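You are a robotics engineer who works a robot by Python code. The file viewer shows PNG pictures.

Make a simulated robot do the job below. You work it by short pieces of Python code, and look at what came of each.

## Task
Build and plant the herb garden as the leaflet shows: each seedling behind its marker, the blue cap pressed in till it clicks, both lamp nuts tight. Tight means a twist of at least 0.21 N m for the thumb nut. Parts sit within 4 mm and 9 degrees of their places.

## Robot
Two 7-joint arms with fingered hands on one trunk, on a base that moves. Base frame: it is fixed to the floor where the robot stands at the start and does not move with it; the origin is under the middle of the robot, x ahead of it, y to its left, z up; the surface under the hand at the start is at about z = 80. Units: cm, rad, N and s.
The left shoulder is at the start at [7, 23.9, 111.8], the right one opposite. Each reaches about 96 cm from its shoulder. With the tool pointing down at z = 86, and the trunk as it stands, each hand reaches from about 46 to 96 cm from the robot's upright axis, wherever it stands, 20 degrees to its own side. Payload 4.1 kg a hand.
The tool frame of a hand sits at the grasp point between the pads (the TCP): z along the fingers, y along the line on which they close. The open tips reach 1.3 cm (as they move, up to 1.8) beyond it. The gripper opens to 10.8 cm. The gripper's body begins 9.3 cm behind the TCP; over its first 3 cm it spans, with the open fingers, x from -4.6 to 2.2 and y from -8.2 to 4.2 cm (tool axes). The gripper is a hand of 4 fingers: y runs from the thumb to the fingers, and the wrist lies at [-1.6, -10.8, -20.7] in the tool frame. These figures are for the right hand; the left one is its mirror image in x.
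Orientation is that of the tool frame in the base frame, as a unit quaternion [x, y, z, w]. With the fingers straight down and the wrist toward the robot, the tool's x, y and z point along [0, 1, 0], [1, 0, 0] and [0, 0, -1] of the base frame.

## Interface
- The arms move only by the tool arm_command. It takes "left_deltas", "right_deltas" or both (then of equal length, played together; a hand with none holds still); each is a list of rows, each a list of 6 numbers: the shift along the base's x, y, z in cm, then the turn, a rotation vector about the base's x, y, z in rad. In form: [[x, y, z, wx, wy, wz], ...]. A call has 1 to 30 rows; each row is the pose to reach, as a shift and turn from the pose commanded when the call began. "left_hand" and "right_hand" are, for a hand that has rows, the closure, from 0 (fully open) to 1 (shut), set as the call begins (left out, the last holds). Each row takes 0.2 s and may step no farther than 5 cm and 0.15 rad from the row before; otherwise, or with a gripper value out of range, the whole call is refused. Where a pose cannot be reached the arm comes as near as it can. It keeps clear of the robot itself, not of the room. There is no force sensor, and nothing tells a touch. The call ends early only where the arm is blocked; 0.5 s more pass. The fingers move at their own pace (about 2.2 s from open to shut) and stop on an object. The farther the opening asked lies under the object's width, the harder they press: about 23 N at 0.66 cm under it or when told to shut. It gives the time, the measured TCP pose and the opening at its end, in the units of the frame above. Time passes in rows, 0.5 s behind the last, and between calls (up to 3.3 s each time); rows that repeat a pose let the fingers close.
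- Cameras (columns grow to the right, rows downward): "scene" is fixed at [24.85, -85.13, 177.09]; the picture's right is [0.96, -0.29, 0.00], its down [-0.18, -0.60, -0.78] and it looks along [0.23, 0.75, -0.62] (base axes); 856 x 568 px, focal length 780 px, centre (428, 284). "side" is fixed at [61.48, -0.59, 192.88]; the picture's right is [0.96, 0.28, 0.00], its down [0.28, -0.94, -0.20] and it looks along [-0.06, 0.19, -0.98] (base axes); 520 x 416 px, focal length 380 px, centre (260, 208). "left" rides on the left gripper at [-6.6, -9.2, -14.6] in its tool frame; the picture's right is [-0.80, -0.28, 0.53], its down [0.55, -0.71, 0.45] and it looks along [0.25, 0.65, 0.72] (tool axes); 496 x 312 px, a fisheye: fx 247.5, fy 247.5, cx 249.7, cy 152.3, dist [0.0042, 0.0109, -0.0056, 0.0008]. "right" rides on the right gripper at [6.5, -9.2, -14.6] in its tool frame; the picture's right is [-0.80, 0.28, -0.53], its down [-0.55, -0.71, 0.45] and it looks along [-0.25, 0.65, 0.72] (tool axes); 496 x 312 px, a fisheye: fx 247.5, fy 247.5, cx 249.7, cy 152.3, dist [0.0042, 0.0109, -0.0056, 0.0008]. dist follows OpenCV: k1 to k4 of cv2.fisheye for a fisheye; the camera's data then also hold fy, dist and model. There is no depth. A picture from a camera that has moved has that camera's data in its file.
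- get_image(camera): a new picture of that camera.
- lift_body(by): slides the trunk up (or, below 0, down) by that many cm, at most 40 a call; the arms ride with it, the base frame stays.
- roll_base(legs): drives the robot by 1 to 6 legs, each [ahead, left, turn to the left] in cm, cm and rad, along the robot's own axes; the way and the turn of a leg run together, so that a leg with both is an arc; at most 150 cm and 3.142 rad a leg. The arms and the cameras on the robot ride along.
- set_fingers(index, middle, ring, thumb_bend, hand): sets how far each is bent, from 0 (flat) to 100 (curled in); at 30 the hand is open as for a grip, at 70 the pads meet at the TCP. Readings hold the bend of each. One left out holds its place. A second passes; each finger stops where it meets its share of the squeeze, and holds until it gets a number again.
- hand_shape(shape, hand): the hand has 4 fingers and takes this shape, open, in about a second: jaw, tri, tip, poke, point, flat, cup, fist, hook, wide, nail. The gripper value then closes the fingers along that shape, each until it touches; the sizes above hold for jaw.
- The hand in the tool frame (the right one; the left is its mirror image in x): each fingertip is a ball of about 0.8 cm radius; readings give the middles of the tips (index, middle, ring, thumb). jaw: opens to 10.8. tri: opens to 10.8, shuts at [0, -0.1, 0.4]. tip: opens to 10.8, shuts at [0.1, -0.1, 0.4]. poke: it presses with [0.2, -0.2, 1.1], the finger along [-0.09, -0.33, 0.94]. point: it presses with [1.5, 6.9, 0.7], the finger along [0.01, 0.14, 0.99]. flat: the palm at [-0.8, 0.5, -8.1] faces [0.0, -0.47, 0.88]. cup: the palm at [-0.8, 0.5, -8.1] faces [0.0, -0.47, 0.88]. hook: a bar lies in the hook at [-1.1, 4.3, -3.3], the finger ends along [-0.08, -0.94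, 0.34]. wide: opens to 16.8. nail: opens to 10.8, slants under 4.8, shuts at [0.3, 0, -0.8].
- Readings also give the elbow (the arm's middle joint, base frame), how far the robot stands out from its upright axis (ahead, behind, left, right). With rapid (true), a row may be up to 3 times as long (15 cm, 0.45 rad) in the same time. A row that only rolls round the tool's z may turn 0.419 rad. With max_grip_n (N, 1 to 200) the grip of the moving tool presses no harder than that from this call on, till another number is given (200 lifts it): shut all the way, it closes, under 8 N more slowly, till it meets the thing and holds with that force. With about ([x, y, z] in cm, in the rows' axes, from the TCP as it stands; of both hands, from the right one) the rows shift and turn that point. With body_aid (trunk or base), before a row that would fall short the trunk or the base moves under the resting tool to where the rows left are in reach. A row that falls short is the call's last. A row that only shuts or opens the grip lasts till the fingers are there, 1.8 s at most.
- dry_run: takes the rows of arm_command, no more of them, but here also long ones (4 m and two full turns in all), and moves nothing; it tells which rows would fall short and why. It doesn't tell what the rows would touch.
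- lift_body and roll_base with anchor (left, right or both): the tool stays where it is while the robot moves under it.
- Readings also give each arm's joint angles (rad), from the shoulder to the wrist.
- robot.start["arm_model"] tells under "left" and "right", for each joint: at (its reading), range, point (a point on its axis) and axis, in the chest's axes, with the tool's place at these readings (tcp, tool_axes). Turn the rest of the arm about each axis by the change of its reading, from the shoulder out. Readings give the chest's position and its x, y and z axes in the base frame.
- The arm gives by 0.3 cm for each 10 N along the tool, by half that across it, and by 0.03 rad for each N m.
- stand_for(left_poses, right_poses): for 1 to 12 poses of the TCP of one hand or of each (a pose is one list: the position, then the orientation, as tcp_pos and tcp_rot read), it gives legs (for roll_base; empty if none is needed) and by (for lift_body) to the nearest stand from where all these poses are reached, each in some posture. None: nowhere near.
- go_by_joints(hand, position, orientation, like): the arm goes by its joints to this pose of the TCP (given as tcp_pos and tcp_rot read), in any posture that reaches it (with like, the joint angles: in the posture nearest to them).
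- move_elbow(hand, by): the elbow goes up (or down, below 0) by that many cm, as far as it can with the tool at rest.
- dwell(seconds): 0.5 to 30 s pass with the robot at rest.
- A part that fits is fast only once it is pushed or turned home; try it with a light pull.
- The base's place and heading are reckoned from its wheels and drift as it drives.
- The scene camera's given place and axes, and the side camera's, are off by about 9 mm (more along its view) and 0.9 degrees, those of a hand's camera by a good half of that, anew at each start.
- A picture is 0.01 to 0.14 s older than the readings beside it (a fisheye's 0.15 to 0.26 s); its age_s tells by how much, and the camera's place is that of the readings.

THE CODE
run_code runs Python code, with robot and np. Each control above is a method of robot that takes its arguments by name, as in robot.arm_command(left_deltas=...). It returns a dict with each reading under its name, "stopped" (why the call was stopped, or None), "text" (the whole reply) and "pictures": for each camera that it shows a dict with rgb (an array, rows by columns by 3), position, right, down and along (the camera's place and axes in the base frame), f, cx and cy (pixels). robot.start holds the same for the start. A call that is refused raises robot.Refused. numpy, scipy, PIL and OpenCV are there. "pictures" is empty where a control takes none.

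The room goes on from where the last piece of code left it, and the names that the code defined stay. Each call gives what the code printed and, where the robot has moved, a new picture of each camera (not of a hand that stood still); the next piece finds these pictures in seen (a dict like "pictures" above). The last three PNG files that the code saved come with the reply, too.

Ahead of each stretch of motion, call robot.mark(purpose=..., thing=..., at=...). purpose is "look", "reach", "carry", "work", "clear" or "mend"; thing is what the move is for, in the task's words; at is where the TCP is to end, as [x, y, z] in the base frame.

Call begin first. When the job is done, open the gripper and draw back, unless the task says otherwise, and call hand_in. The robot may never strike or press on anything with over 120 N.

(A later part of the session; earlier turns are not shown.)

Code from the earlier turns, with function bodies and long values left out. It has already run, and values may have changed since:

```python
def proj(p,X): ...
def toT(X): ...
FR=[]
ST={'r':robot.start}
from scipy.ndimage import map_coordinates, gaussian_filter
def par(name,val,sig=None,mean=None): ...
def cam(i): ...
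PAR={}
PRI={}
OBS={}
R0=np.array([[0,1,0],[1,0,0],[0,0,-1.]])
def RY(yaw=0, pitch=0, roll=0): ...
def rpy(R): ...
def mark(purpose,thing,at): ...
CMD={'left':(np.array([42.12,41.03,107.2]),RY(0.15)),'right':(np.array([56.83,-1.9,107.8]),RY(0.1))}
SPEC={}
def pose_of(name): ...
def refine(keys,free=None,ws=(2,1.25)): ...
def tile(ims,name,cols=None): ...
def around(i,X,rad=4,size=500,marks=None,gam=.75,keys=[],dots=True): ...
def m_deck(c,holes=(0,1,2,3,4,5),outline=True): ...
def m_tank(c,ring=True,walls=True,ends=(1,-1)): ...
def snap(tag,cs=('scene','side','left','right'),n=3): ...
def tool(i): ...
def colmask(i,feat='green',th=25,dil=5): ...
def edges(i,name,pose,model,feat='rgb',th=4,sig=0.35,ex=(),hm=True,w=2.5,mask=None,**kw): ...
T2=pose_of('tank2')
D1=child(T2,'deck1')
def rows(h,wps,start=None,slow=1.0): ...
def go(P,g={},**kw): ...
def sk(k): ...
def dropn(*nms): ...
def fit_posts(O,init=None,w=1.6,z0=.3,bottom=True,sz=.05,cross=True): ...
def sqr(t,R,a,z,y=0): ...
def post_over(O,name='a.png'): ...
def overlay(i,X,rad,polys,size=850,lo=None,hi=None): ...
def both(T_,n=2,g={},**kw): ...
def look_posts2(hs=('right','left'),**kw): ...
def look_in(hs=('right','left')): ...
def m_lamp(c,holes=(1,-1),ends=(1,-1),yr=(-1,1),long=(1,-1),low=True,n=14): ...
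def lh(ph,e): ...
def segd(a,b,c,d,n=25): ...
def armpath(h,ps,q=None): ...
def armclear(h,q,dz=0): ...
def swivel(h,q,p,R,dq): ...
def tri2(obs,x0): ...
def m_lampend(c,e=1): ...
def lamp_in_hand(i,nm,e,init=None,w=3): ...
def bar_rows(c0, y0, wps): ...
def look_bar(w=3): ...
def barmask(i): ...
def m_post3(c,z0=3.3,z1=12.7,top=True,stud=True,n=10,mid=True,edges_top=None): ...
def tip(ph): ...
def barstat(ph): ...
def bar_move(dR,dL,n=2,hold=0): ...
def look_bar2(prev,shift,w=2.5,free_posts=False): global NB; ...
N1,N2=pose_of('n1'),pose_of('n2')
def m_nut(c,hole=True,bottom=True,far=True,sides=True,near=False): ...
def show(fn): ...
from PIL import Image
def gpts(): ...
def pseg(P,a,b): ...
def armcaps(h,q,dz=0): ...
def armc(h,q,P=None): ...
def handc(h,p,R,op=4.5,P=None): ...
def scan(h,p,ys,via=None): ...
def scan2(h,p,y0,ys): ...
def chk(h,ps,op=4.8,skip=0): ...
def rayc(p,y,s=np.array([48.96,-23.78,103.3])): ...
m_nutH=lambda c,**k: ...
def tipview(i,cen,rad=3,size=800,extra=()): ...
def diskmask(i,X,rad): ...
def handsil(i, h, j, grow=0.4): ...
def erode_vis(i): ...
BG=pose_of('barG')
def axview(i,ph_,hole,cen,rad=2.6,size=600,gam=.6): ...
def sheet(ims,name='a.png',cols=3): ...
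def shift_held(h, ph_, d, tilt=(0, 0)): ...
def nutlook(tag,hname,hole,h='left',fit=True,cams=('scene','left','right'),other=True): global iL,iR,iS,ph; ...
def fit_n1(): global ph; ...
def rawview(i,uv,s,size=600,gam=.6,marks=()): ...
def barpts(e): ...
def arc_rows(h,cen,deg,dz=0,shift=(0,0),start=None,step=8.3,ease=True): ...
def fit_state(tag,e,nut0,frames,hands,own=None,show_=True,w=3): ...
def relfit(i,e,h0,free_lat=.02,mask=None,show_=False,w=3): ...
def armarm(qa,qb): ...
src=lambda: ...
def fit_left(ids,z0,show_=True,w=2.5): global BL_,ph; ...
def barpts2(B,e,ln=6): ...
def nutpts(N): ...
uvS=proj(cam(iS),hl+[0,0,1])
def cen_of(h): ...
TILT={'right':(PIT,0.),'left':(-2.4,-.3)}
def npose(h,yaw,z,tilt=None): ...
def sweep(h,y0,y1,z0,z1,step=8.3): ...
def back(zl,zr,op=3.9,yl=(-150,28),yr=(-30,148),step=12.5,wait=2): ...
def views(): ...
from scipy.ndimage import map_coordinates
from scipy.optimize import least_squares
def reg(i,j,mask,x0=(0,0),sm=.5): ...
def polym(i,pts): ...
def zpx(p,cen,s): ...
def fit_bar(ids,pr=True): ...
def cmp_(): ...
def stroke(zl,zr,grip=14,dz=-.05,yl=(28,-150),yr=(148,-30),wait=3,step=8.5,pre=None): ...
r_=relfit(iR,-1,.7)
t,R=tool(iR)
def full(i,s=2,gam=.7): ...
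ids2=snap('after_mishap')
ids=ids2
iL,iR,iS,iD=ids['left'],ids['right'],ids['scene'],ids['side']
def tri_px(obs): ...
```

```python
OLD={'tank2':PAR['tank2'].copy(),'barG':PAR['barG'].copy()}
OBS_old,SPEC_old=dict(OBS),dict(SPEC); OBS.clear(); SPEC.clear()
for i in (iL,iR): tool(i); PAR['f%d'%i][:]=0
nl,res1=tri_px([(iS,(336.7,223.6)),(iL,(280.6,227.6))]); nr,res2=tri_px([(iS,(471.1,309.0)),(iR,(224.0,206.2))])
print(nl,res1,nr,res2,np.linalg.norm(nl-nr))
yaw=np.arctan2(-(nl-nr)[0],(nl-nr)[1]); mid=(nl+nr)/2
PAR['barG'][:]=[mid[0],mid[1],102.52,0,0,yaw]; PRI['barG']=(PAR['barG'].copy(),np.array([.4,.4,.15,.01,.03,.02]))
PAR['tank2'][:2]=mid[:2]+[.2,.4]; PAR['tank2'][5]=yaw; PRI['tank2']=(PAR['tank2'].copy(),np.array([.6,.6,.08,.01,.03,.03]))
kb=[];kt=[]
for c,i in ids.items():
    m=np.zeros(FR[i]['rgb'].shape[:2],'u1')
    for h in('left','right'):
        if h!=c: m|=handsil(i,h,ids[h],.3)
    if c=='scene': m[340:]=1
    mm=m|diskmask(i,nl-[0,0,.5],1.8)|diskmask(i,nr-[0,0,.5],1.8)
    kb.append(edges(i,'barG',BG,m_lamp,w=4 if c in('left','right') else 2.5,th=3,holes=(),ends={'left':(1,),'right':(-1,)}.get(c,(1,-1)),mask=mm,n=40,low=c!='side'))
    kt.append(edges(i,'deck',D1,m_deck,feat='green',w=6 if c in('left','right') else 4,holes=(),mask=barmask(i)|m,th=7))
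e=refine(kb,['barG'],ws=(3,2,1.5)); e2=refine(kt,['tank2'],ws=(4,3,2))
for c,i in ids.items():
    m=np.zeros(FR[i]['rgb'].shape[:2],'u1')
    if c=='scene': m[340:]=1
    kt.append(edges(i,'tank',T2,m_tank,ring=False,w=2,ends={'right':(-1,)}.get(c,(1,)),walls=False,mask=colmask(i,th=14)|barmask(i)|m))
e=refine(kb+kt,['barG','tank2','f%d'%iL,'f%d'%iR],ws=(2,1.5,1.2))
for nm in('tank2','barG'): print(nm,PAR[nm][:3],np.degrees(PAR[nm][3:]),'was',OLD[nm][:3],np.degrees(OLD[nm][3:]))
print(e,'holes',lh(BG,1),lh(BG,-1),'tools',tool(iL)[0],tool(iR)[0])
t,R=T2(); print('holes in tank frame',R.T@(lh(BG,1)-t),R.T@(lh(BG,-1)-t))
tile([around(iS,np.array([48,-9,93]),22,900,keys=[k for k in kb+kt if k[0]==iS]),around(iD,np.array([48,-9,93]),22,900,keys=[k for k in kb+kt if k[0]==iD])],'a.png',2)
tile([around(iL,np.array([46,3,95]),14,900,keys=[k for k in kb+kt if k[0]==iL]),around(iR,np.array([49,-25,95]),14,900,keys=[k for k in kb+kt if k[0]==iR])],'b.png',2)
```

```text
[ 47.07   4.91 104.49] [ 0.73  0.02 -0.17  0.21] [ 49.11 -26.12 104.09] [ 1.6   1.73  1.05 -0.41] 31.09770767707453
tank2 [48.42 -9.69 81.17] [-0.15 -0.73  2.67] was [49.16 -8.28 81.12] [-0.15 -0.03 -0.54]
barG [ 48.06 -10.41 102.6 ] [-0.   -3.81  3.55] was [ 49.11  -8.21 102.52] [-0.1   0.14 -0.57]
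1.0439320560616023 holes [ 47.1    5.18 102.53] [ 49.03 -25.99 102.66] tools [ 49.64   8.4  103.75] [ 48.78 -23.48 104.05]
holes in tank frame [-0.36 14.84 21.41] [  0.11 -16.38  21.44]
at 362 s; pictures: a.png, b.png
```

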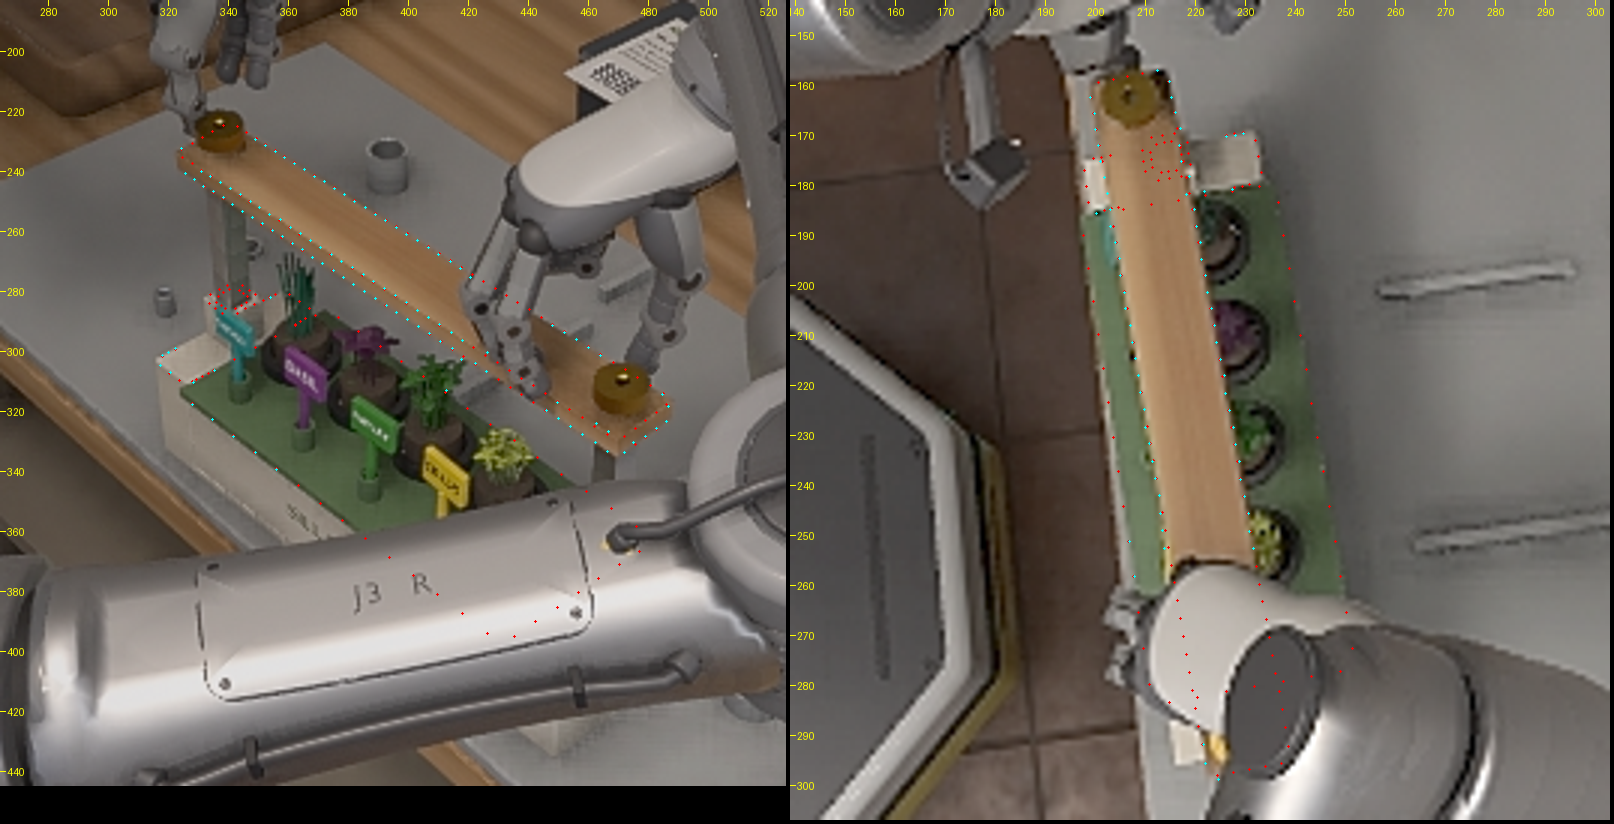

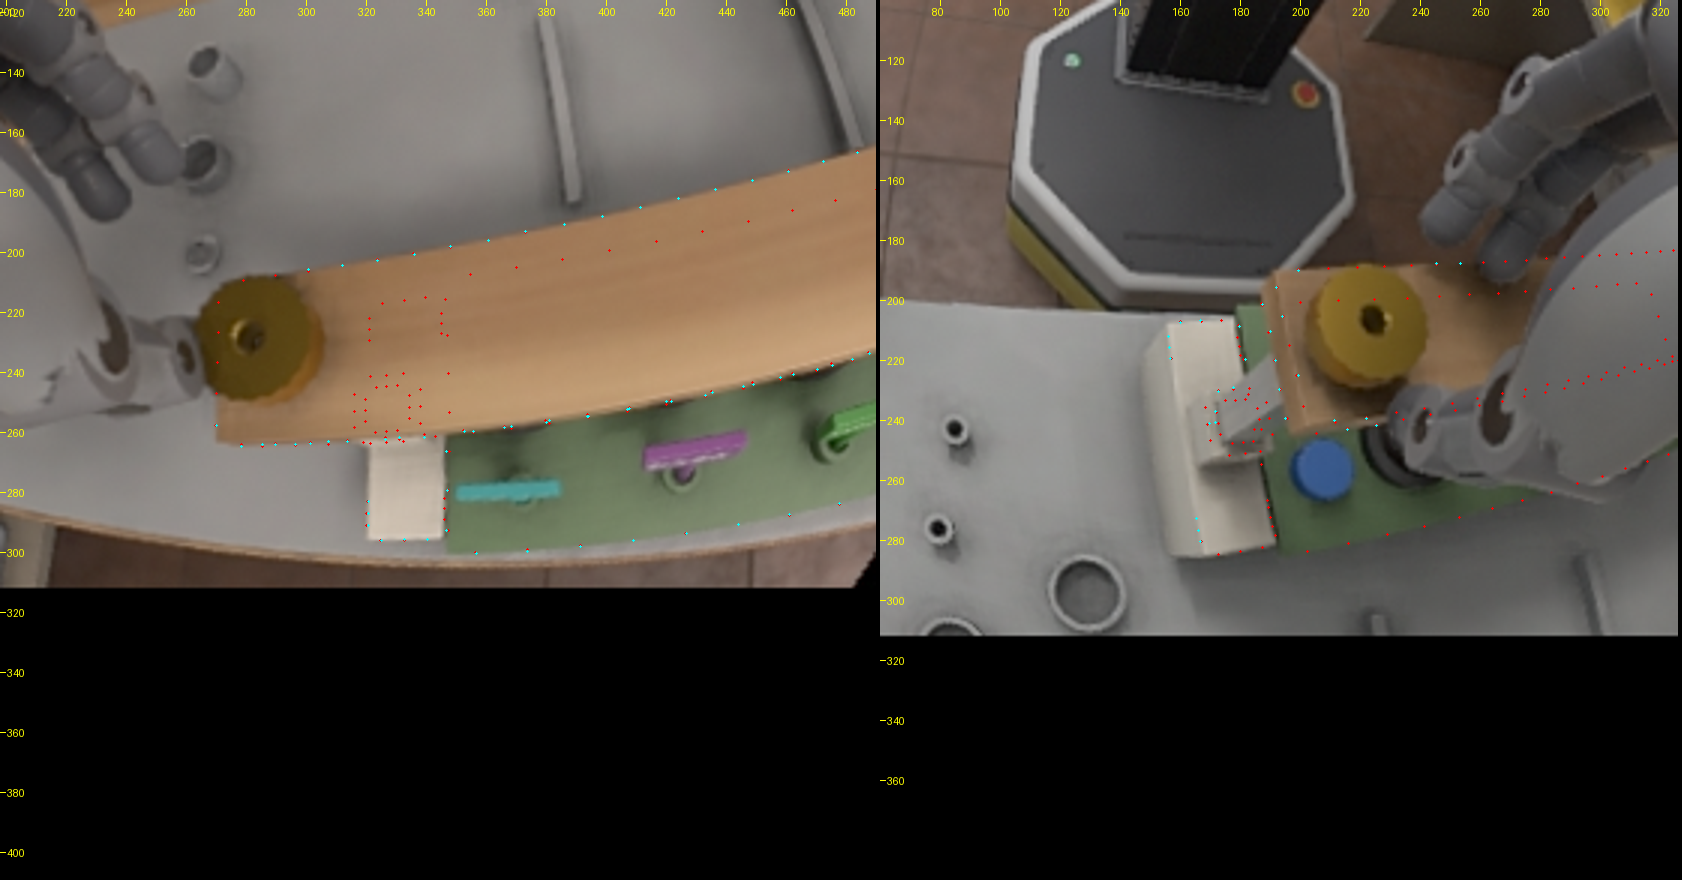

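```python
p,R=CMD['left']
Rg=RY(30,*TILT['left']); pg=np.array([47.45,5.9,106.3])-(Rg@R0.T)@np.array([-.55,-.14,0]); pg[2]=106.3
wL=[(p+[.1,1.6,.3],R,1.0,.5),(p+[0,1.5,2.6],R,2.0,.8),(pg,Rg,2.0,0)]
mark('mend','second thumb nut (take the thumb off it)',pg)
go({'left':rows('left',wL)})
ids=snap('mend1'); iL,iR,iS,iD=ids['left'],ids['right'],ids['scene'],ids['side']
print(ST['r']['chest position'],ST['r']['chest axes'])
def fit_all(ids,w0=3,tank=True,show_=False,armmask=True):
    iL,iR,iS,iD=ids['left'],ids['right'],ids['scene'],ids['side']; OBS.clear(); SPEC.clear()
    for i in (iL,iR): tool(i)
    PRI['barG']=(PAR['barG'].copy(),np.array([.4,.4,.1,.01,.04,.02])); PRI['tank2']=(np.r_[PAR['tank2'][:2],81.13,-.0026,0,PAR['tank2'][5]],np.array([.3,.3,.04,.002,.004,.02]))
    kb=[];kt=[]; nl,nr=lh(BG,1)+[0,0,1.2],lh(BG,-1)+[0,0,1.2]
    for c,i in ids.items():
        m=np.zeros(FR[i]['rgb'].shape[:2],'u1')
        for h in('left','right'):
            if h!=c: m|=handsil(i,h,ids[h],.3)
        if c=='scene' and armmask: m[340:]=1
        mm=m|diskmask(i,nl,1.9)|diskmask(i,nr,1.9); hc=c in('left','right')
        kb.append(edges(i,'barG',BG,m_lamp,w=w0*(1.5 if hc else 1),th=3,holes=(),ends={'left':(1,),'right':(-1,)}.get(c,(1,-1)),mask=mm,n=40,low=c!='side'))
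        kt.append(edges(i,'deck',D1,m_deck,feat='green',w=3,holes=(),mask=barmask(i)|m,th=7))
        kt.append(edges(i,'tank',T2,m_tank,ring=False,w=2.5,ends={'right':(-1,)}.get(c,(1,)),walls=False,mask=colmask(i,th=14)|barmask(i)|m))
    refine(kb,['barG'],ws=(w0,2))
    e=refine(kb+kt,['barG','f%d'%iL,'f%d'%iR]+(['tank2'] if tank else []),ws=(2,1.5,1.2))
    t,R=T2()
    print('rms %.2f'%e,'tank',PAR['tank2'][:3],np.degrees(PAR['tank2'][3:]),'bar rot',np.degrees(PAR['barG'][3:]))
    print(' holes',lh(BG,1),lh(BG,-1),'in tank frame',R.T@(lh(BG,1)-t),R.T@(lh(BG,-1)-t),'tools',tool(iL)[0],tool(iR)[0])
    out={}
    for h,i,e_ in(('left',iL,1),('right',iR,-1)):
        nn='nw'+h; par(nn,np.r_[lh(BG,e_)+[0,0,NH[h]],0,0,0],[.15,.15,.3,.04,.04,.001]); Nn=pose_of(nn)
        kn=[edges(i,nn,Nn,m_nut,feat='rgb',w=3,th=3,near=True)]
        for j in(iS,): kn.append(edges(j,nn,Nn,m_nut,feat='rgb',w=2,th=3,near=True,hole=False,mask=handsil(j,h,i,-.1)))
        er=refine(kn,[nn],ws=(2,1.5,1.2)); tt,RR=tool(i); out[h]=Nn
        print(' ',h,'nut rms %.2f'%er,Nn()[0],'- hole',Nn()[0]-lh(BG,e_),'tilt',np.degrees(Nn()[1][:2,2]),'in hand',(RR@R0.T).T@(Nn()[0]-tt))
    if show_: sheet([axview(i,out[h],lh(BG,e_),lh(BG,e_)+[0,0,.8],rad=3.) for h,e_,i in(('left',1,iL),('left',1,iS),('right',-1,iR),('right',-1,iS))],cols=2)
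    return out
NH={'left':.75,'right':.75}
PAR['barG'][:2]+=[.15,.6]; PAR['barG'][4]=0
NW=fit_all(ids,w0=4,show_=True)
```

```text
6 rows
left at [ 47.8    6.3  106.15] rpy [ 0.16 -2.36 30.  ] err [-0.06  0.01 -0.15] [0.38 0.27 0.02] open 4.07 bend [55.0, 55.0, 95.0, 56.0] t 363.6
mend1 {'scene': 365, 'side': 366, 'left': 367, 'right': 368}
[-2.28, -8.33, 112.78] [[0.913, 0.4079, -0.0043], [-0.4079, 0.913, 0.0005], [0.0041, 0.0013, 1.0]]
rms 0.73 tank [48.28 -9.7  81.14] [-0.08  0.25  2.95] bar rot [-0.21  0.18  2.93]
 holes [ 47.56   5.89 102.47] [ 49.15 -25.3  102.58] in tank frame [-0.02 15.58 21.34] [ -0.03 -15.65  21.42] tools [ 48.11   6.5  106.3 ] [ 48.89 -23.79 104.1 ]
  left nut rms 0.92 [ 47.61   5.8  103.31] - hole [ 0.05 -0.09  0.84] tilt [-0.63 -0.99] in hand [-0.91 -0.36 -2.95]
  right nut rms 1.06 [ 49.05 -25.2  103.28] - hole [-0.1  0.1  0.7] tilt [ 0.96 -2.15] in hand [-0.91  1.1  -0.8 ]
at 364 s; pictures: scene, left, side, a.png
```

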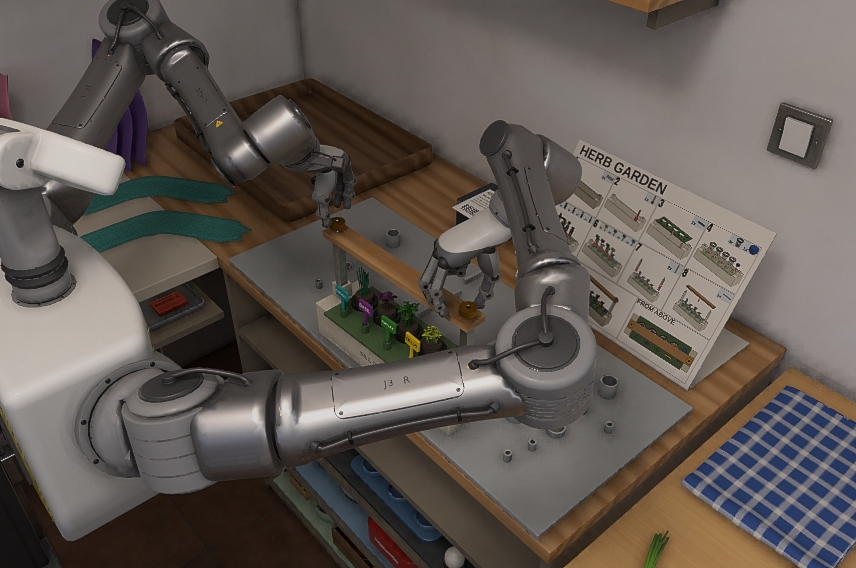

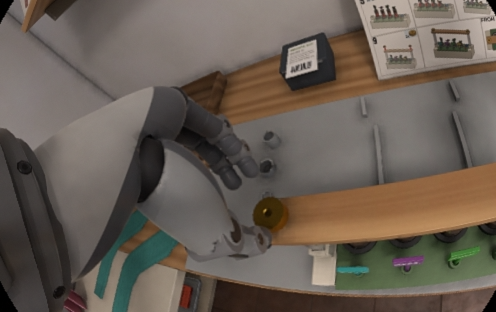

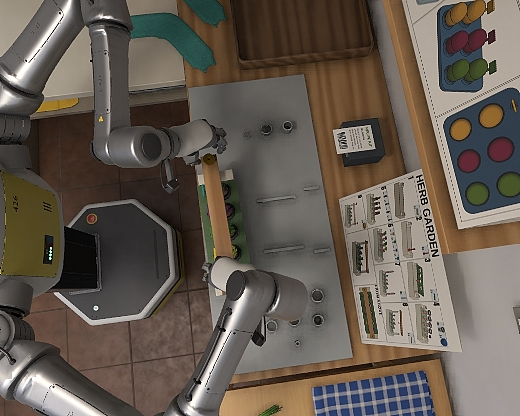

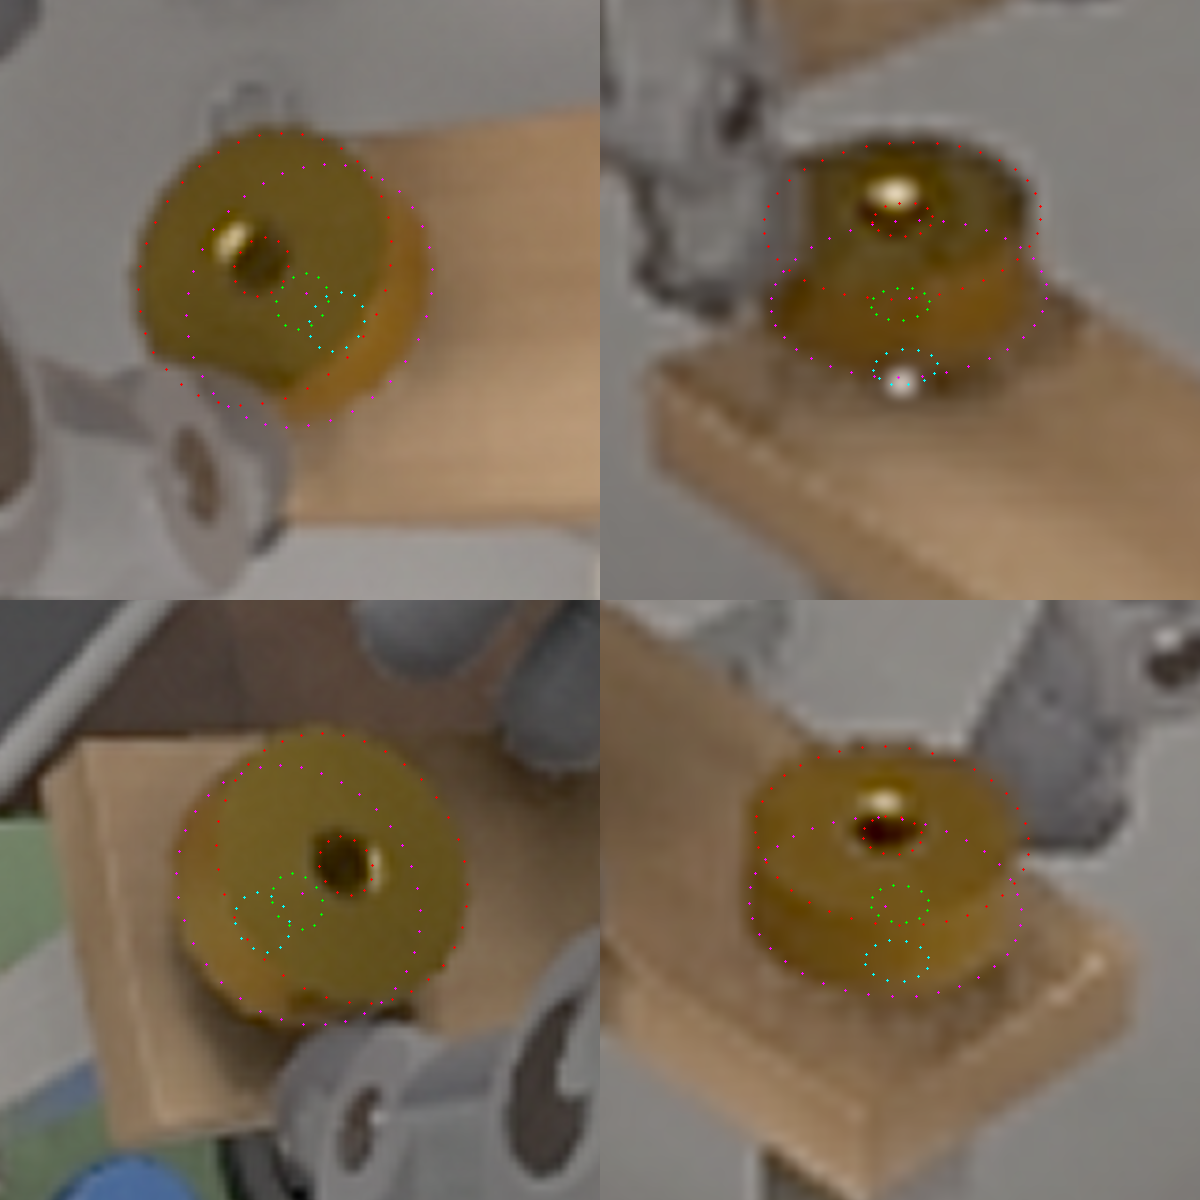

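```python
def spots(i,uv,r=3):
    g=FR[i]['rgb'].astype(float).mean(2); x,y=int(round(uv[0])),int(round(uv[1])); w=g[y-r:y+r+1,x-r:x+r+1]; m=np.clip(w-(w.max()+np.median(w))/2,0,None)
    yy,xx=np.mgrid[y-r:y+r+1,x-r:x+r+1]; return np.array([(m*xx).sum(),(m*yy).sum()])/m.sum()
uv2=proj(cam(365),lh(BG,1)+[0,0,1])
print(uvS,uv2)
for i,u0 in((339,uvS),(347,uvS),(365,uv2)):
    a=spots(i,u0+[0,-5.],2); b=spots(i,u0+[0,5.2],2); print(i,a.round(2),b.round(2),(b-a).round(2))
sheet([rawview(331,uvS,16),rawview(339,uvS,16),rawview(347,uvS,16),rawview(365,uv2,16),rawview(361,(337,228.5),16),rawview(317,uvS,16)])
```

```text
[339.79 217.91] [336.83 225.19]
339 [339.63 213.  ] [340. 223.] [ 0.37 10.  ]
347 [339.02 213.  ] [340. 223.] [ 0.98 10.  ]
365 [336.66 220.  ] [337. 231.] [ 0.34 11.  ]
at 364 s; pictures: a.png
```

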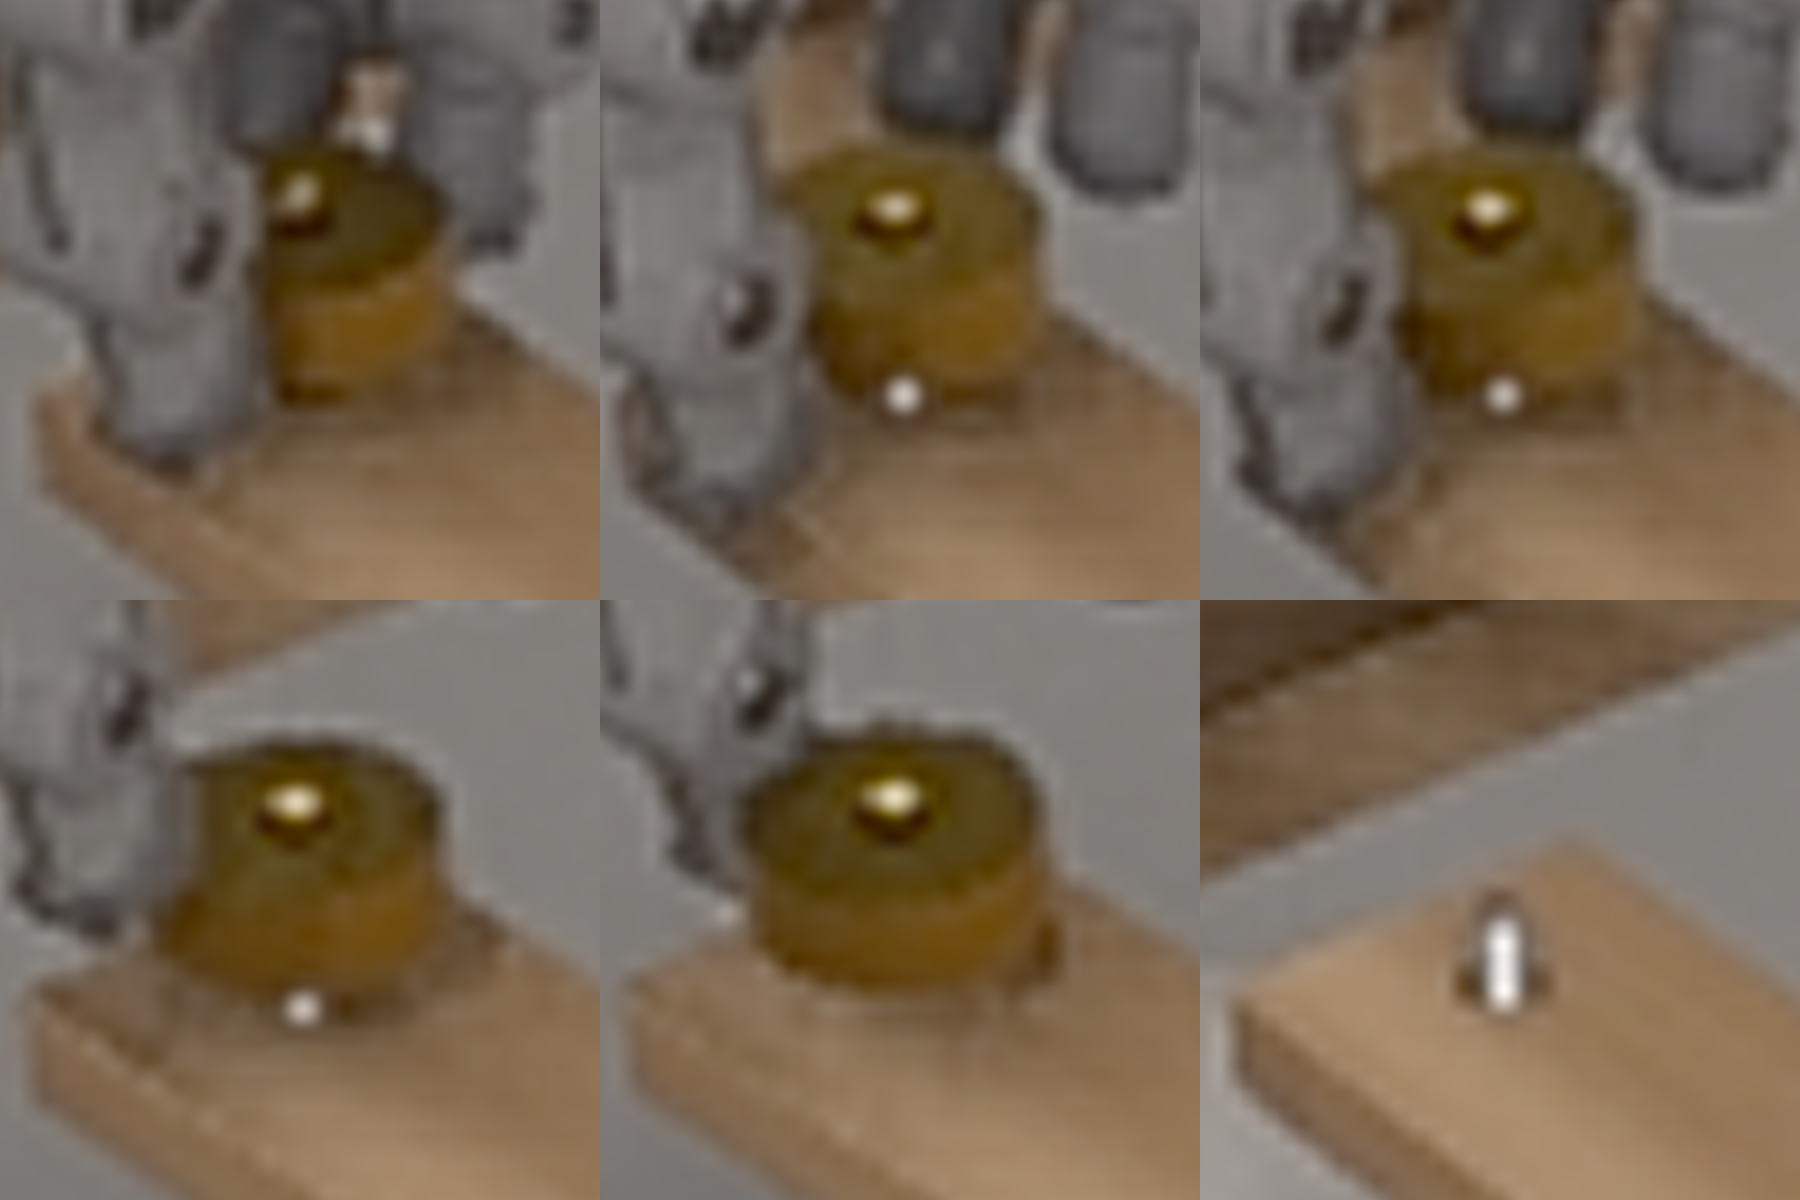

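```python
def fit_top(i,X0,w=3):
    nn='tmp%d'%i; dropn(nn); par(nn,np.r_[X0,0,0,0],[.4,.4,.15,.02,.02,.001]); Nn=pose_of(nn)
    k=edges(i,nn,Nn,m_nut,feat='rgb',w=w,th=3,near=True); e=refine([k],[nn],ws=(2.5,2,1.5,1.2)); o=Nn(); dropn(nn); return o,e
def polar(i,o,r0=1.0,r1=1.75,na=720,nr=60):
    t,R=o; a=np.linspace(0,2*np.pi,na,endpoint=False); r=np.linspace(r0,r1,nr)
    X=t+np.stack([r[:,None]*np.cos(a),r[:,None]*np.sin(a),np.full((nr,na),PAR['ndim'][1])],-1)@R.T
    uv=proj(cam(i),X.reshape(-1,3)).reshape(nr,na,2); im=FR[i]['rgb'].astype(float)
    return np.stack([map_coordinates(im[...,c],[uv[...,1],uv[...,0]],order=3) for c in range(3)],-1),a,r
def knurl(i,o,N=None):
    Pm,a,r=polar(i,o); b=Pm[(r>1.22)&(r<1.48)].mean(0)
    hp=b-gaussian_filter(b,(20,0),mode='wrap'); 
    if N is None: return [(n,round(float(np.linalg.norm((hp*np.exp(-1j*n*a)[:,None]).mean(0))),2)) for n in range(14,34)]
    ref=Pm[(r>1.05)&(r<1.2)].mean(0)-Pm[(r>1.5)&(r<1.65)].mean(0); ref=gaussian_filter(ref,(14,0),mode='wrap')
    nr_=np.linalg.norm(ref,axis=1); s=(hp*ref).sum(1)/(nr_**2+15**2); s=np.clip(s,-.2,.2)
    z=(s*np.exp(-1j*N*a)).mean(); return round(float(np.degrees(-np.angle(z))/N%(360/N)),1),round(float(abs(z)*100),2)
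o292=(N2()[0],np.eye(3)); print(knurl(292,o292)); print(knurl(294,o292))
def inhand(i,v): t,R=tool(i); return t+(R@R0.T)@np.array(v)
KN={}
lst=[(292,N2()[0]),(294,N2()[0]),(296,N2()[0]),(319,N2()[0]),(321,N2()[0])]+[(i,inhand(i,[-.6,-.18,-1.])) for i in(297,300,303,306,309,312,315)]
ims=[]
for i,X in lst:
    o,e=fit_top(i,X); KN[i]=o; ims.append(polar(i,o)[0])
Image.fromarray(np.uint8(np.clip(255*(np.clip(np.vstack(ims),0,255)/255)**.6,0,255))).resize((1800,60*len(ims)*3//2)).save('a.png')
```

```text
[(14, 0.36), (15, 0.46), (16, 0.56), (17, 0.48), (18, 1.23), (19, 4.15), (20, 4.07), (21, 2.52), (22, 1.15), (23, 0.92), (24, 0.37), (25, 0.23), (26, 0.37), (27, 0.31), (28, 0.41), (29, 0.5), (30, 0.19), (31, 0.48), (32, 0.21), (33, 0.25)]
[(14, 0.43), (15, 0.46), (16, 0.4), (17, 1.21), (18, 2.81), (19, 6.5), (20, 4.88), (21, 3.79), (22, 0.77), (23, 0.62), (24, 0.99), (25, 0.2), (26, 0.4), (27, 0.61), (28, 0.33), (29, 0.45), (30, 0.22), (31, 0.27), (32, 0.75), (33, 0.51)]
at 364 s; pictures: a.png
```

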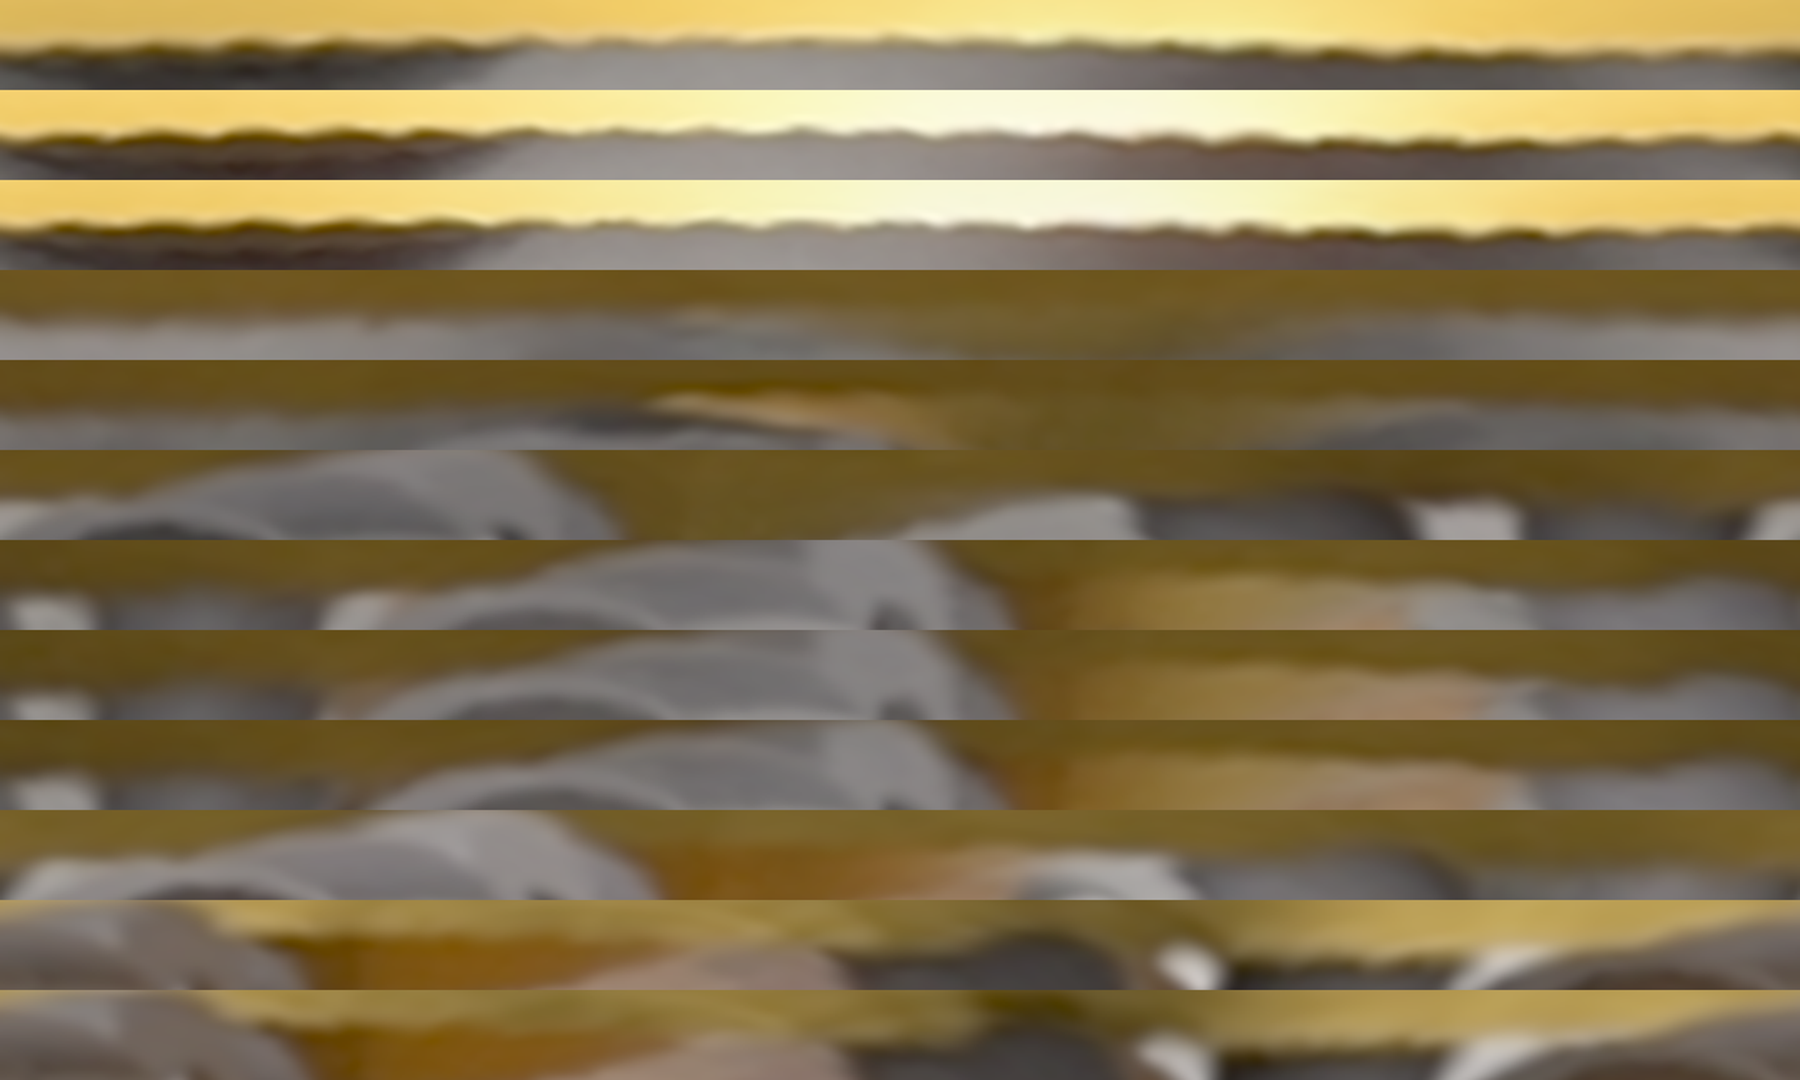

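```python
def kphase(i,o,N=20):
    Pm,a,r=polar(i,o,1.0,1.75,720,76)
    Ps=gaussian_filter(Pm,(1.5,2.5,0),mode=('nearest','wrap','nearest')); Pl=gaussian_filter(Pm,(1.5,18,0),mode=('nearest','wrap','nearest'))
    G=np.gradient(Pl,r,axis=0); D=Ps-Pl; w=np.exp(-((r-1.36)/.12)**2)[:,None,None]
    num=-(w*G*D).sum((0,2)); den=(w*G*G).sum((0,2)); Gt=np.gradient(Pl,a,axis=1); dt=(w*Gt*Gt).sum((0,2))/1.36**2
    wt=den/(den+3e5)*np.exp(-dt/(den+1e3)*12); d=np.clip(num/(den+2e4),-.06,.06)
    z=(wt*d*np.exp(-1j*N*a)).sum()/wt.sum()*2
    nz=np.mean([abs((wt*d*np.exp(-1j*n*a)).sum()/wt.sum()*2) for n in (12,14,26,28,30)])
    return float(np.degrees(-np.angle(z))/N%(360/N)),float(abs(z)),float(nz)
def yaw_of(i): return float(rpy(tool(i)[1])[2])
def rep(i,X):
    o,e=fit_top(i,X); KN[i]=o; ph_,A,nz=kphase(i,o); y=yaw_of(i)
    print(i,FR[i]['tag'],'yaw %.0f'%y,'rms %.1f'%e,'world phase %.1f'%ph_,'hand phase %.1f'%((ph_-y)%18),'amp %.3f noise %.3f'%(A,nz))
print('nut 2 on mat'); [rep(i,N2()[0]) for i in(292,294,296,319,321)]
print('nut 1'); [rep(i,inhand(i,[-.6,-.18,-1.])) for i in(297,300,303,306,309,312,315)]
rep(320,np.array([48.99,-23.9,103.35]))
[rep(i,inhand(i,[-.35,.15,-.85])) for i in(326,330,334,338,342,346,350,354,356)]
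rep(360,np.array([49.03,-26,103.3])); rep(364,np.array([49.03,-26,103.3])); rep(368,np.array([49.05,-25.2,103.3]))
print('nut 2'); [rep(i,inhand(i,[-.6,-.15,-.95])) for i in(322,325,329,333,337,341,345,349,353)]
rep(359,np.array([47.07,5.1,103.35]));rep(363,np.array([47.07,5.1,103.35])); rep(367,np.array([47.6,5.8,103.3]))
```

```text
nut 2 on mat
292 over_n1 yaw -72 rms 1.5 world phase 6.4 hand phase 6.4 amp 0.014 noise 0.001
294 at_n1 yaw -72 rms 1.6 world phase 6.4 hand phase 6.8 amp 0.018 noise 0.001
296 n1_lift yaw -72 rms 1.6 world phase 6.5 hand phase 7.0 amp 0.018 noise 0.001
319 over_n2 yaw 2 rms 0.9 world phase 7.0 hand phase 5.1 amp 0.007 noise 0.002
321 at_n2 yaw 2 rms 0.9 world phase 6.7 hand phase 5.0 amp 0.008 noise 0.002
nut 1
297 n1_lift yaw -72 rms 0.4 world phase 9.2 hand phase 9.4 amp 0.006 noise 0.006
300 n1_over yaw 5 rms 1.1 world phase 8.6 hand phase 3.4 amp 0.004 noise 0.005
303 n1_close yaw 5 rms 1.2 world phase 8.9 hand phase 3.6 amp 0.009 noise 0.004
306 n1_on yaw 5 rms 1.0 world phase 4.6 hand phase 17.3 amp 0.007 noise 0.006
309 n1_t70 yaw -64 rms 1.0 world phase 2.8 hand phase 13.2 amp 0.009 noise 0.002
312 n1_t140 yaw -135 rms 1.1 world phase 8.8 hand phase 17.7 amp 0.006 noise 0.007
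315 n1_pull yaw -135 rms 1.1 world phase 10.3 hand phase 1.3 amp 0.003 noise 0.004
320 over_n2 yaw 148 rms 0.9 world phase 9.9 hand phase 6.2 amp 0.013 noise 0.003
326 n2_over yaw 148 rms 0.8 world phase 8.9 hand phase 5.1 amp 0.012 noise 0.006
330 n2_close yaw 148 rms 0.8 world phase 9.2 hand phase 5.4 amp 0.013 noise 0.006
334 n2_on yaw 148 rms 0.9 world phase 9.4 hand phase 5.7 amp 0.008 noise 0.003
338 stroke1 yaw -30 rms 1.2 world phase 12.5 hand phase 6.2 amp 0.012 noise 0.005
342 back1 yaw 148 rms 1.1 world phase 11.3 hand phase 7.4 amp 0.008 noise 0.003
346 stroke2 yaw -30 rms 1.2 world phase 2.3 hand phase 14.7 amp 0.010 noise 0.007
350 back2 yaw 148 rms 1.1 world phase 3.3 hand phase 17.2 amp 0.008 noise 0.003
354 pull2 yaw 148 rms 1.3 world phase 2.1 hand phase 16.2 amp 0.009 noise 0.006
356 stroke3 yaw -30 rms 1.0 world phase 9.3 hand phase 3.4 amp 0.004 noise 0.006
360 back3 yaw 148 rms 1.0 world phase 2.1 hand phase 16.2 amp 0.015 noise 0.003
364 after_mishap yaw 148 rms 1.0 world phase 2.1 hand phase 16.1 amp 0.015 noise 0.003
368 mend1 yaw 148 rms 0.7 world phase 2.1 hand phase 16.1 amp 0.012 noise 0.005
nut 2
322 n2_lift yaw 2 rms 1.1 world phase 9.8 hand phase 7.7 amp 0.008 noise 0.003
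325 n2_over yaw 28 rms 0.9 world phase 17.2 hand phase 7.3 amp 0.008 noise 0.003
329 n2_close yaw 28 rms 0.8 world phase 17.5 hand phase 7.8 amp 0.007 noise 0.003
333 n2_on yaw 28 rms 1.2 world phase 17.4 hand phase 7.3 amp 0.007 noise 0.003
337 stroke1 yaw -150 rms 1.4 world phase 18.0 hand phase 5.7 amp 0.010 noise 0.004
341 back1 yaw 28 rms 1.0 world phase 17.1 hand phase 7.1 amp 0.009 noise 0.002
345 stroke2 yaw -150 rms 1.5 world phase 6.5 hand phase 12.4 amp 0.010 noise 0.002
349 back2 yaw 28 rms 0.8 world phase 7.5 hand phase 15.2 amp 0.005 noise 0.003
353 pull2 yaw 28 rms 0.9 world phase 5.4 hand phase 13.4 amp 0.006 noise 0.003
359 back3 yaw 27 rms 1.1 world phase 6.3 hand phase 15.1 amp 0.013 noise 0.004
363 after_mishap yaw 27 rms 1.2 world phase 6.4 hand phase 15.1 amp 0.013 noise 0.004
367 mend1 yaw 30 rms 0.9 world phase 8.3 hand phase 14.4 amp 0.009 noise 0.002
at 364 s; pictures: none, as the robot has not moved
```

```python
HOLE={'right':np.array([49.12,-25.27,102.56]),'left':np.array([47.48,5.83,102.48])}
pl=npose('left',28,104.15); pr=npose('right',148,104.0); print(pl[0],pr[0],CMD['right'][0])
mark('mend','both thumb nuts (new grip)',pr[0])
go({'left':rows('left',[(pl[0]+[0,0,1.2],pl[1],1.2,.3),(pl[0],pl[1],1.2,0)]),'right':rows('right',[(pr[0],pr[1],.8,0)])})
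ids=snap('regrip'); iL,iR,iS,iD=ids['left'],ids['right'],ids['scene'],ids['side']
def nut_in_hand(i,v):
    o,e=fit_top(i,inhand(i,v)); t,R=tool(i); ph_,A,nz=kphase(i,o); c=cam(i)
    top=o[0]+o[1]@[0,0,PAR['ndim'][1]]
    print(i,FR[i]['cam'],'yaw %.0f'%yaw_of(i),'in hand',(R@R0.T).T@(o[0]-t),'top px',proj(c,top).round(1),'world phase %.1f amp %.3f noise %.3f'%(ph_,A,nz)); return o
for i in (333,341,349,iL): nut_in_hand(i,[-.6,-.15,-.9])
for i in (334,342,350,iR): nut_in_hand(i,[-.35,.15,-.85])
sheet([rawview(349,(255,203),45),rawview(iL,(255,203),45),rawview(350,(245,203),45),rawview(iR,(245,203),45)],cols=2)
```

```text
[ 47.86   6.05 104.15] [ 49.1  -25.24 104.  ] [ 48.96 -23.82 103.98]
3 rows
left at [ 47.73   6.15 103.9 ] rpy [-0.42 -2.32 28.2 ] err [-0.13  0.1  -0.25] [-0.14  0.01  0.19] open 4.07 bend [55.0, 55.0, 95.0, 56.0] t 365.1
right at [ 49.29 -25.11 104.01] rpy [  0.36  -1.68 147.97] err [0.19 0.13 0.01] [-0.21  0.34 -0.02] open 3.91 bend [56.0, 56.0, 95.0, 56.0] t 365.1
regrip {'scene': 369, 'side': 370, 'left': 371, 'right': 372}
333 left yaw 28 in hand [-0.6  -0.11 -1.06] top px [251.6 204.5] world phase 17.4 amp 0.007 noise 0.003
341 left yaw 28 in hand [-0.56 -0.11 -0.9 ] top px [250.3 203.6] world phase 17.1 amp 0.009 noise 0.002
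349 left yaw 28 in hand [-0.69 -0.12 -0.66] top px [249.4 204.2] world phase 7.4 amp 0.005 noise 0.003
371 left yaw 28 in hand [-0.35 -0.17 -0.69] top px [248.6 200.3] world phase 7.8 amp 0.004 noise 0.003
334 right yaw 148 in hand [-0.58  0.25 -0.74] top px [249.8 208.2] world phase 9.4 amp 0.008 noise 0.003
342 right yaw 148 in hand [-0.36  0.14 -0.78] top px [251.6 206.4] world phase 11.3 amp 0.008 noise 0.003
350 right yaw 148 in hand [-0.53  0.36 -0.56] top px [249.9 206. ] world phase 3.3 amp 0.008 noise 0.003
372 right yaw 148 in hand [-0.3   0.12 -0.49] top px [254.2 204.7] world phase 3.1 amp 0.013 noise 0.004
at 365 s; pictures: scene, right, left, side, a.png
```

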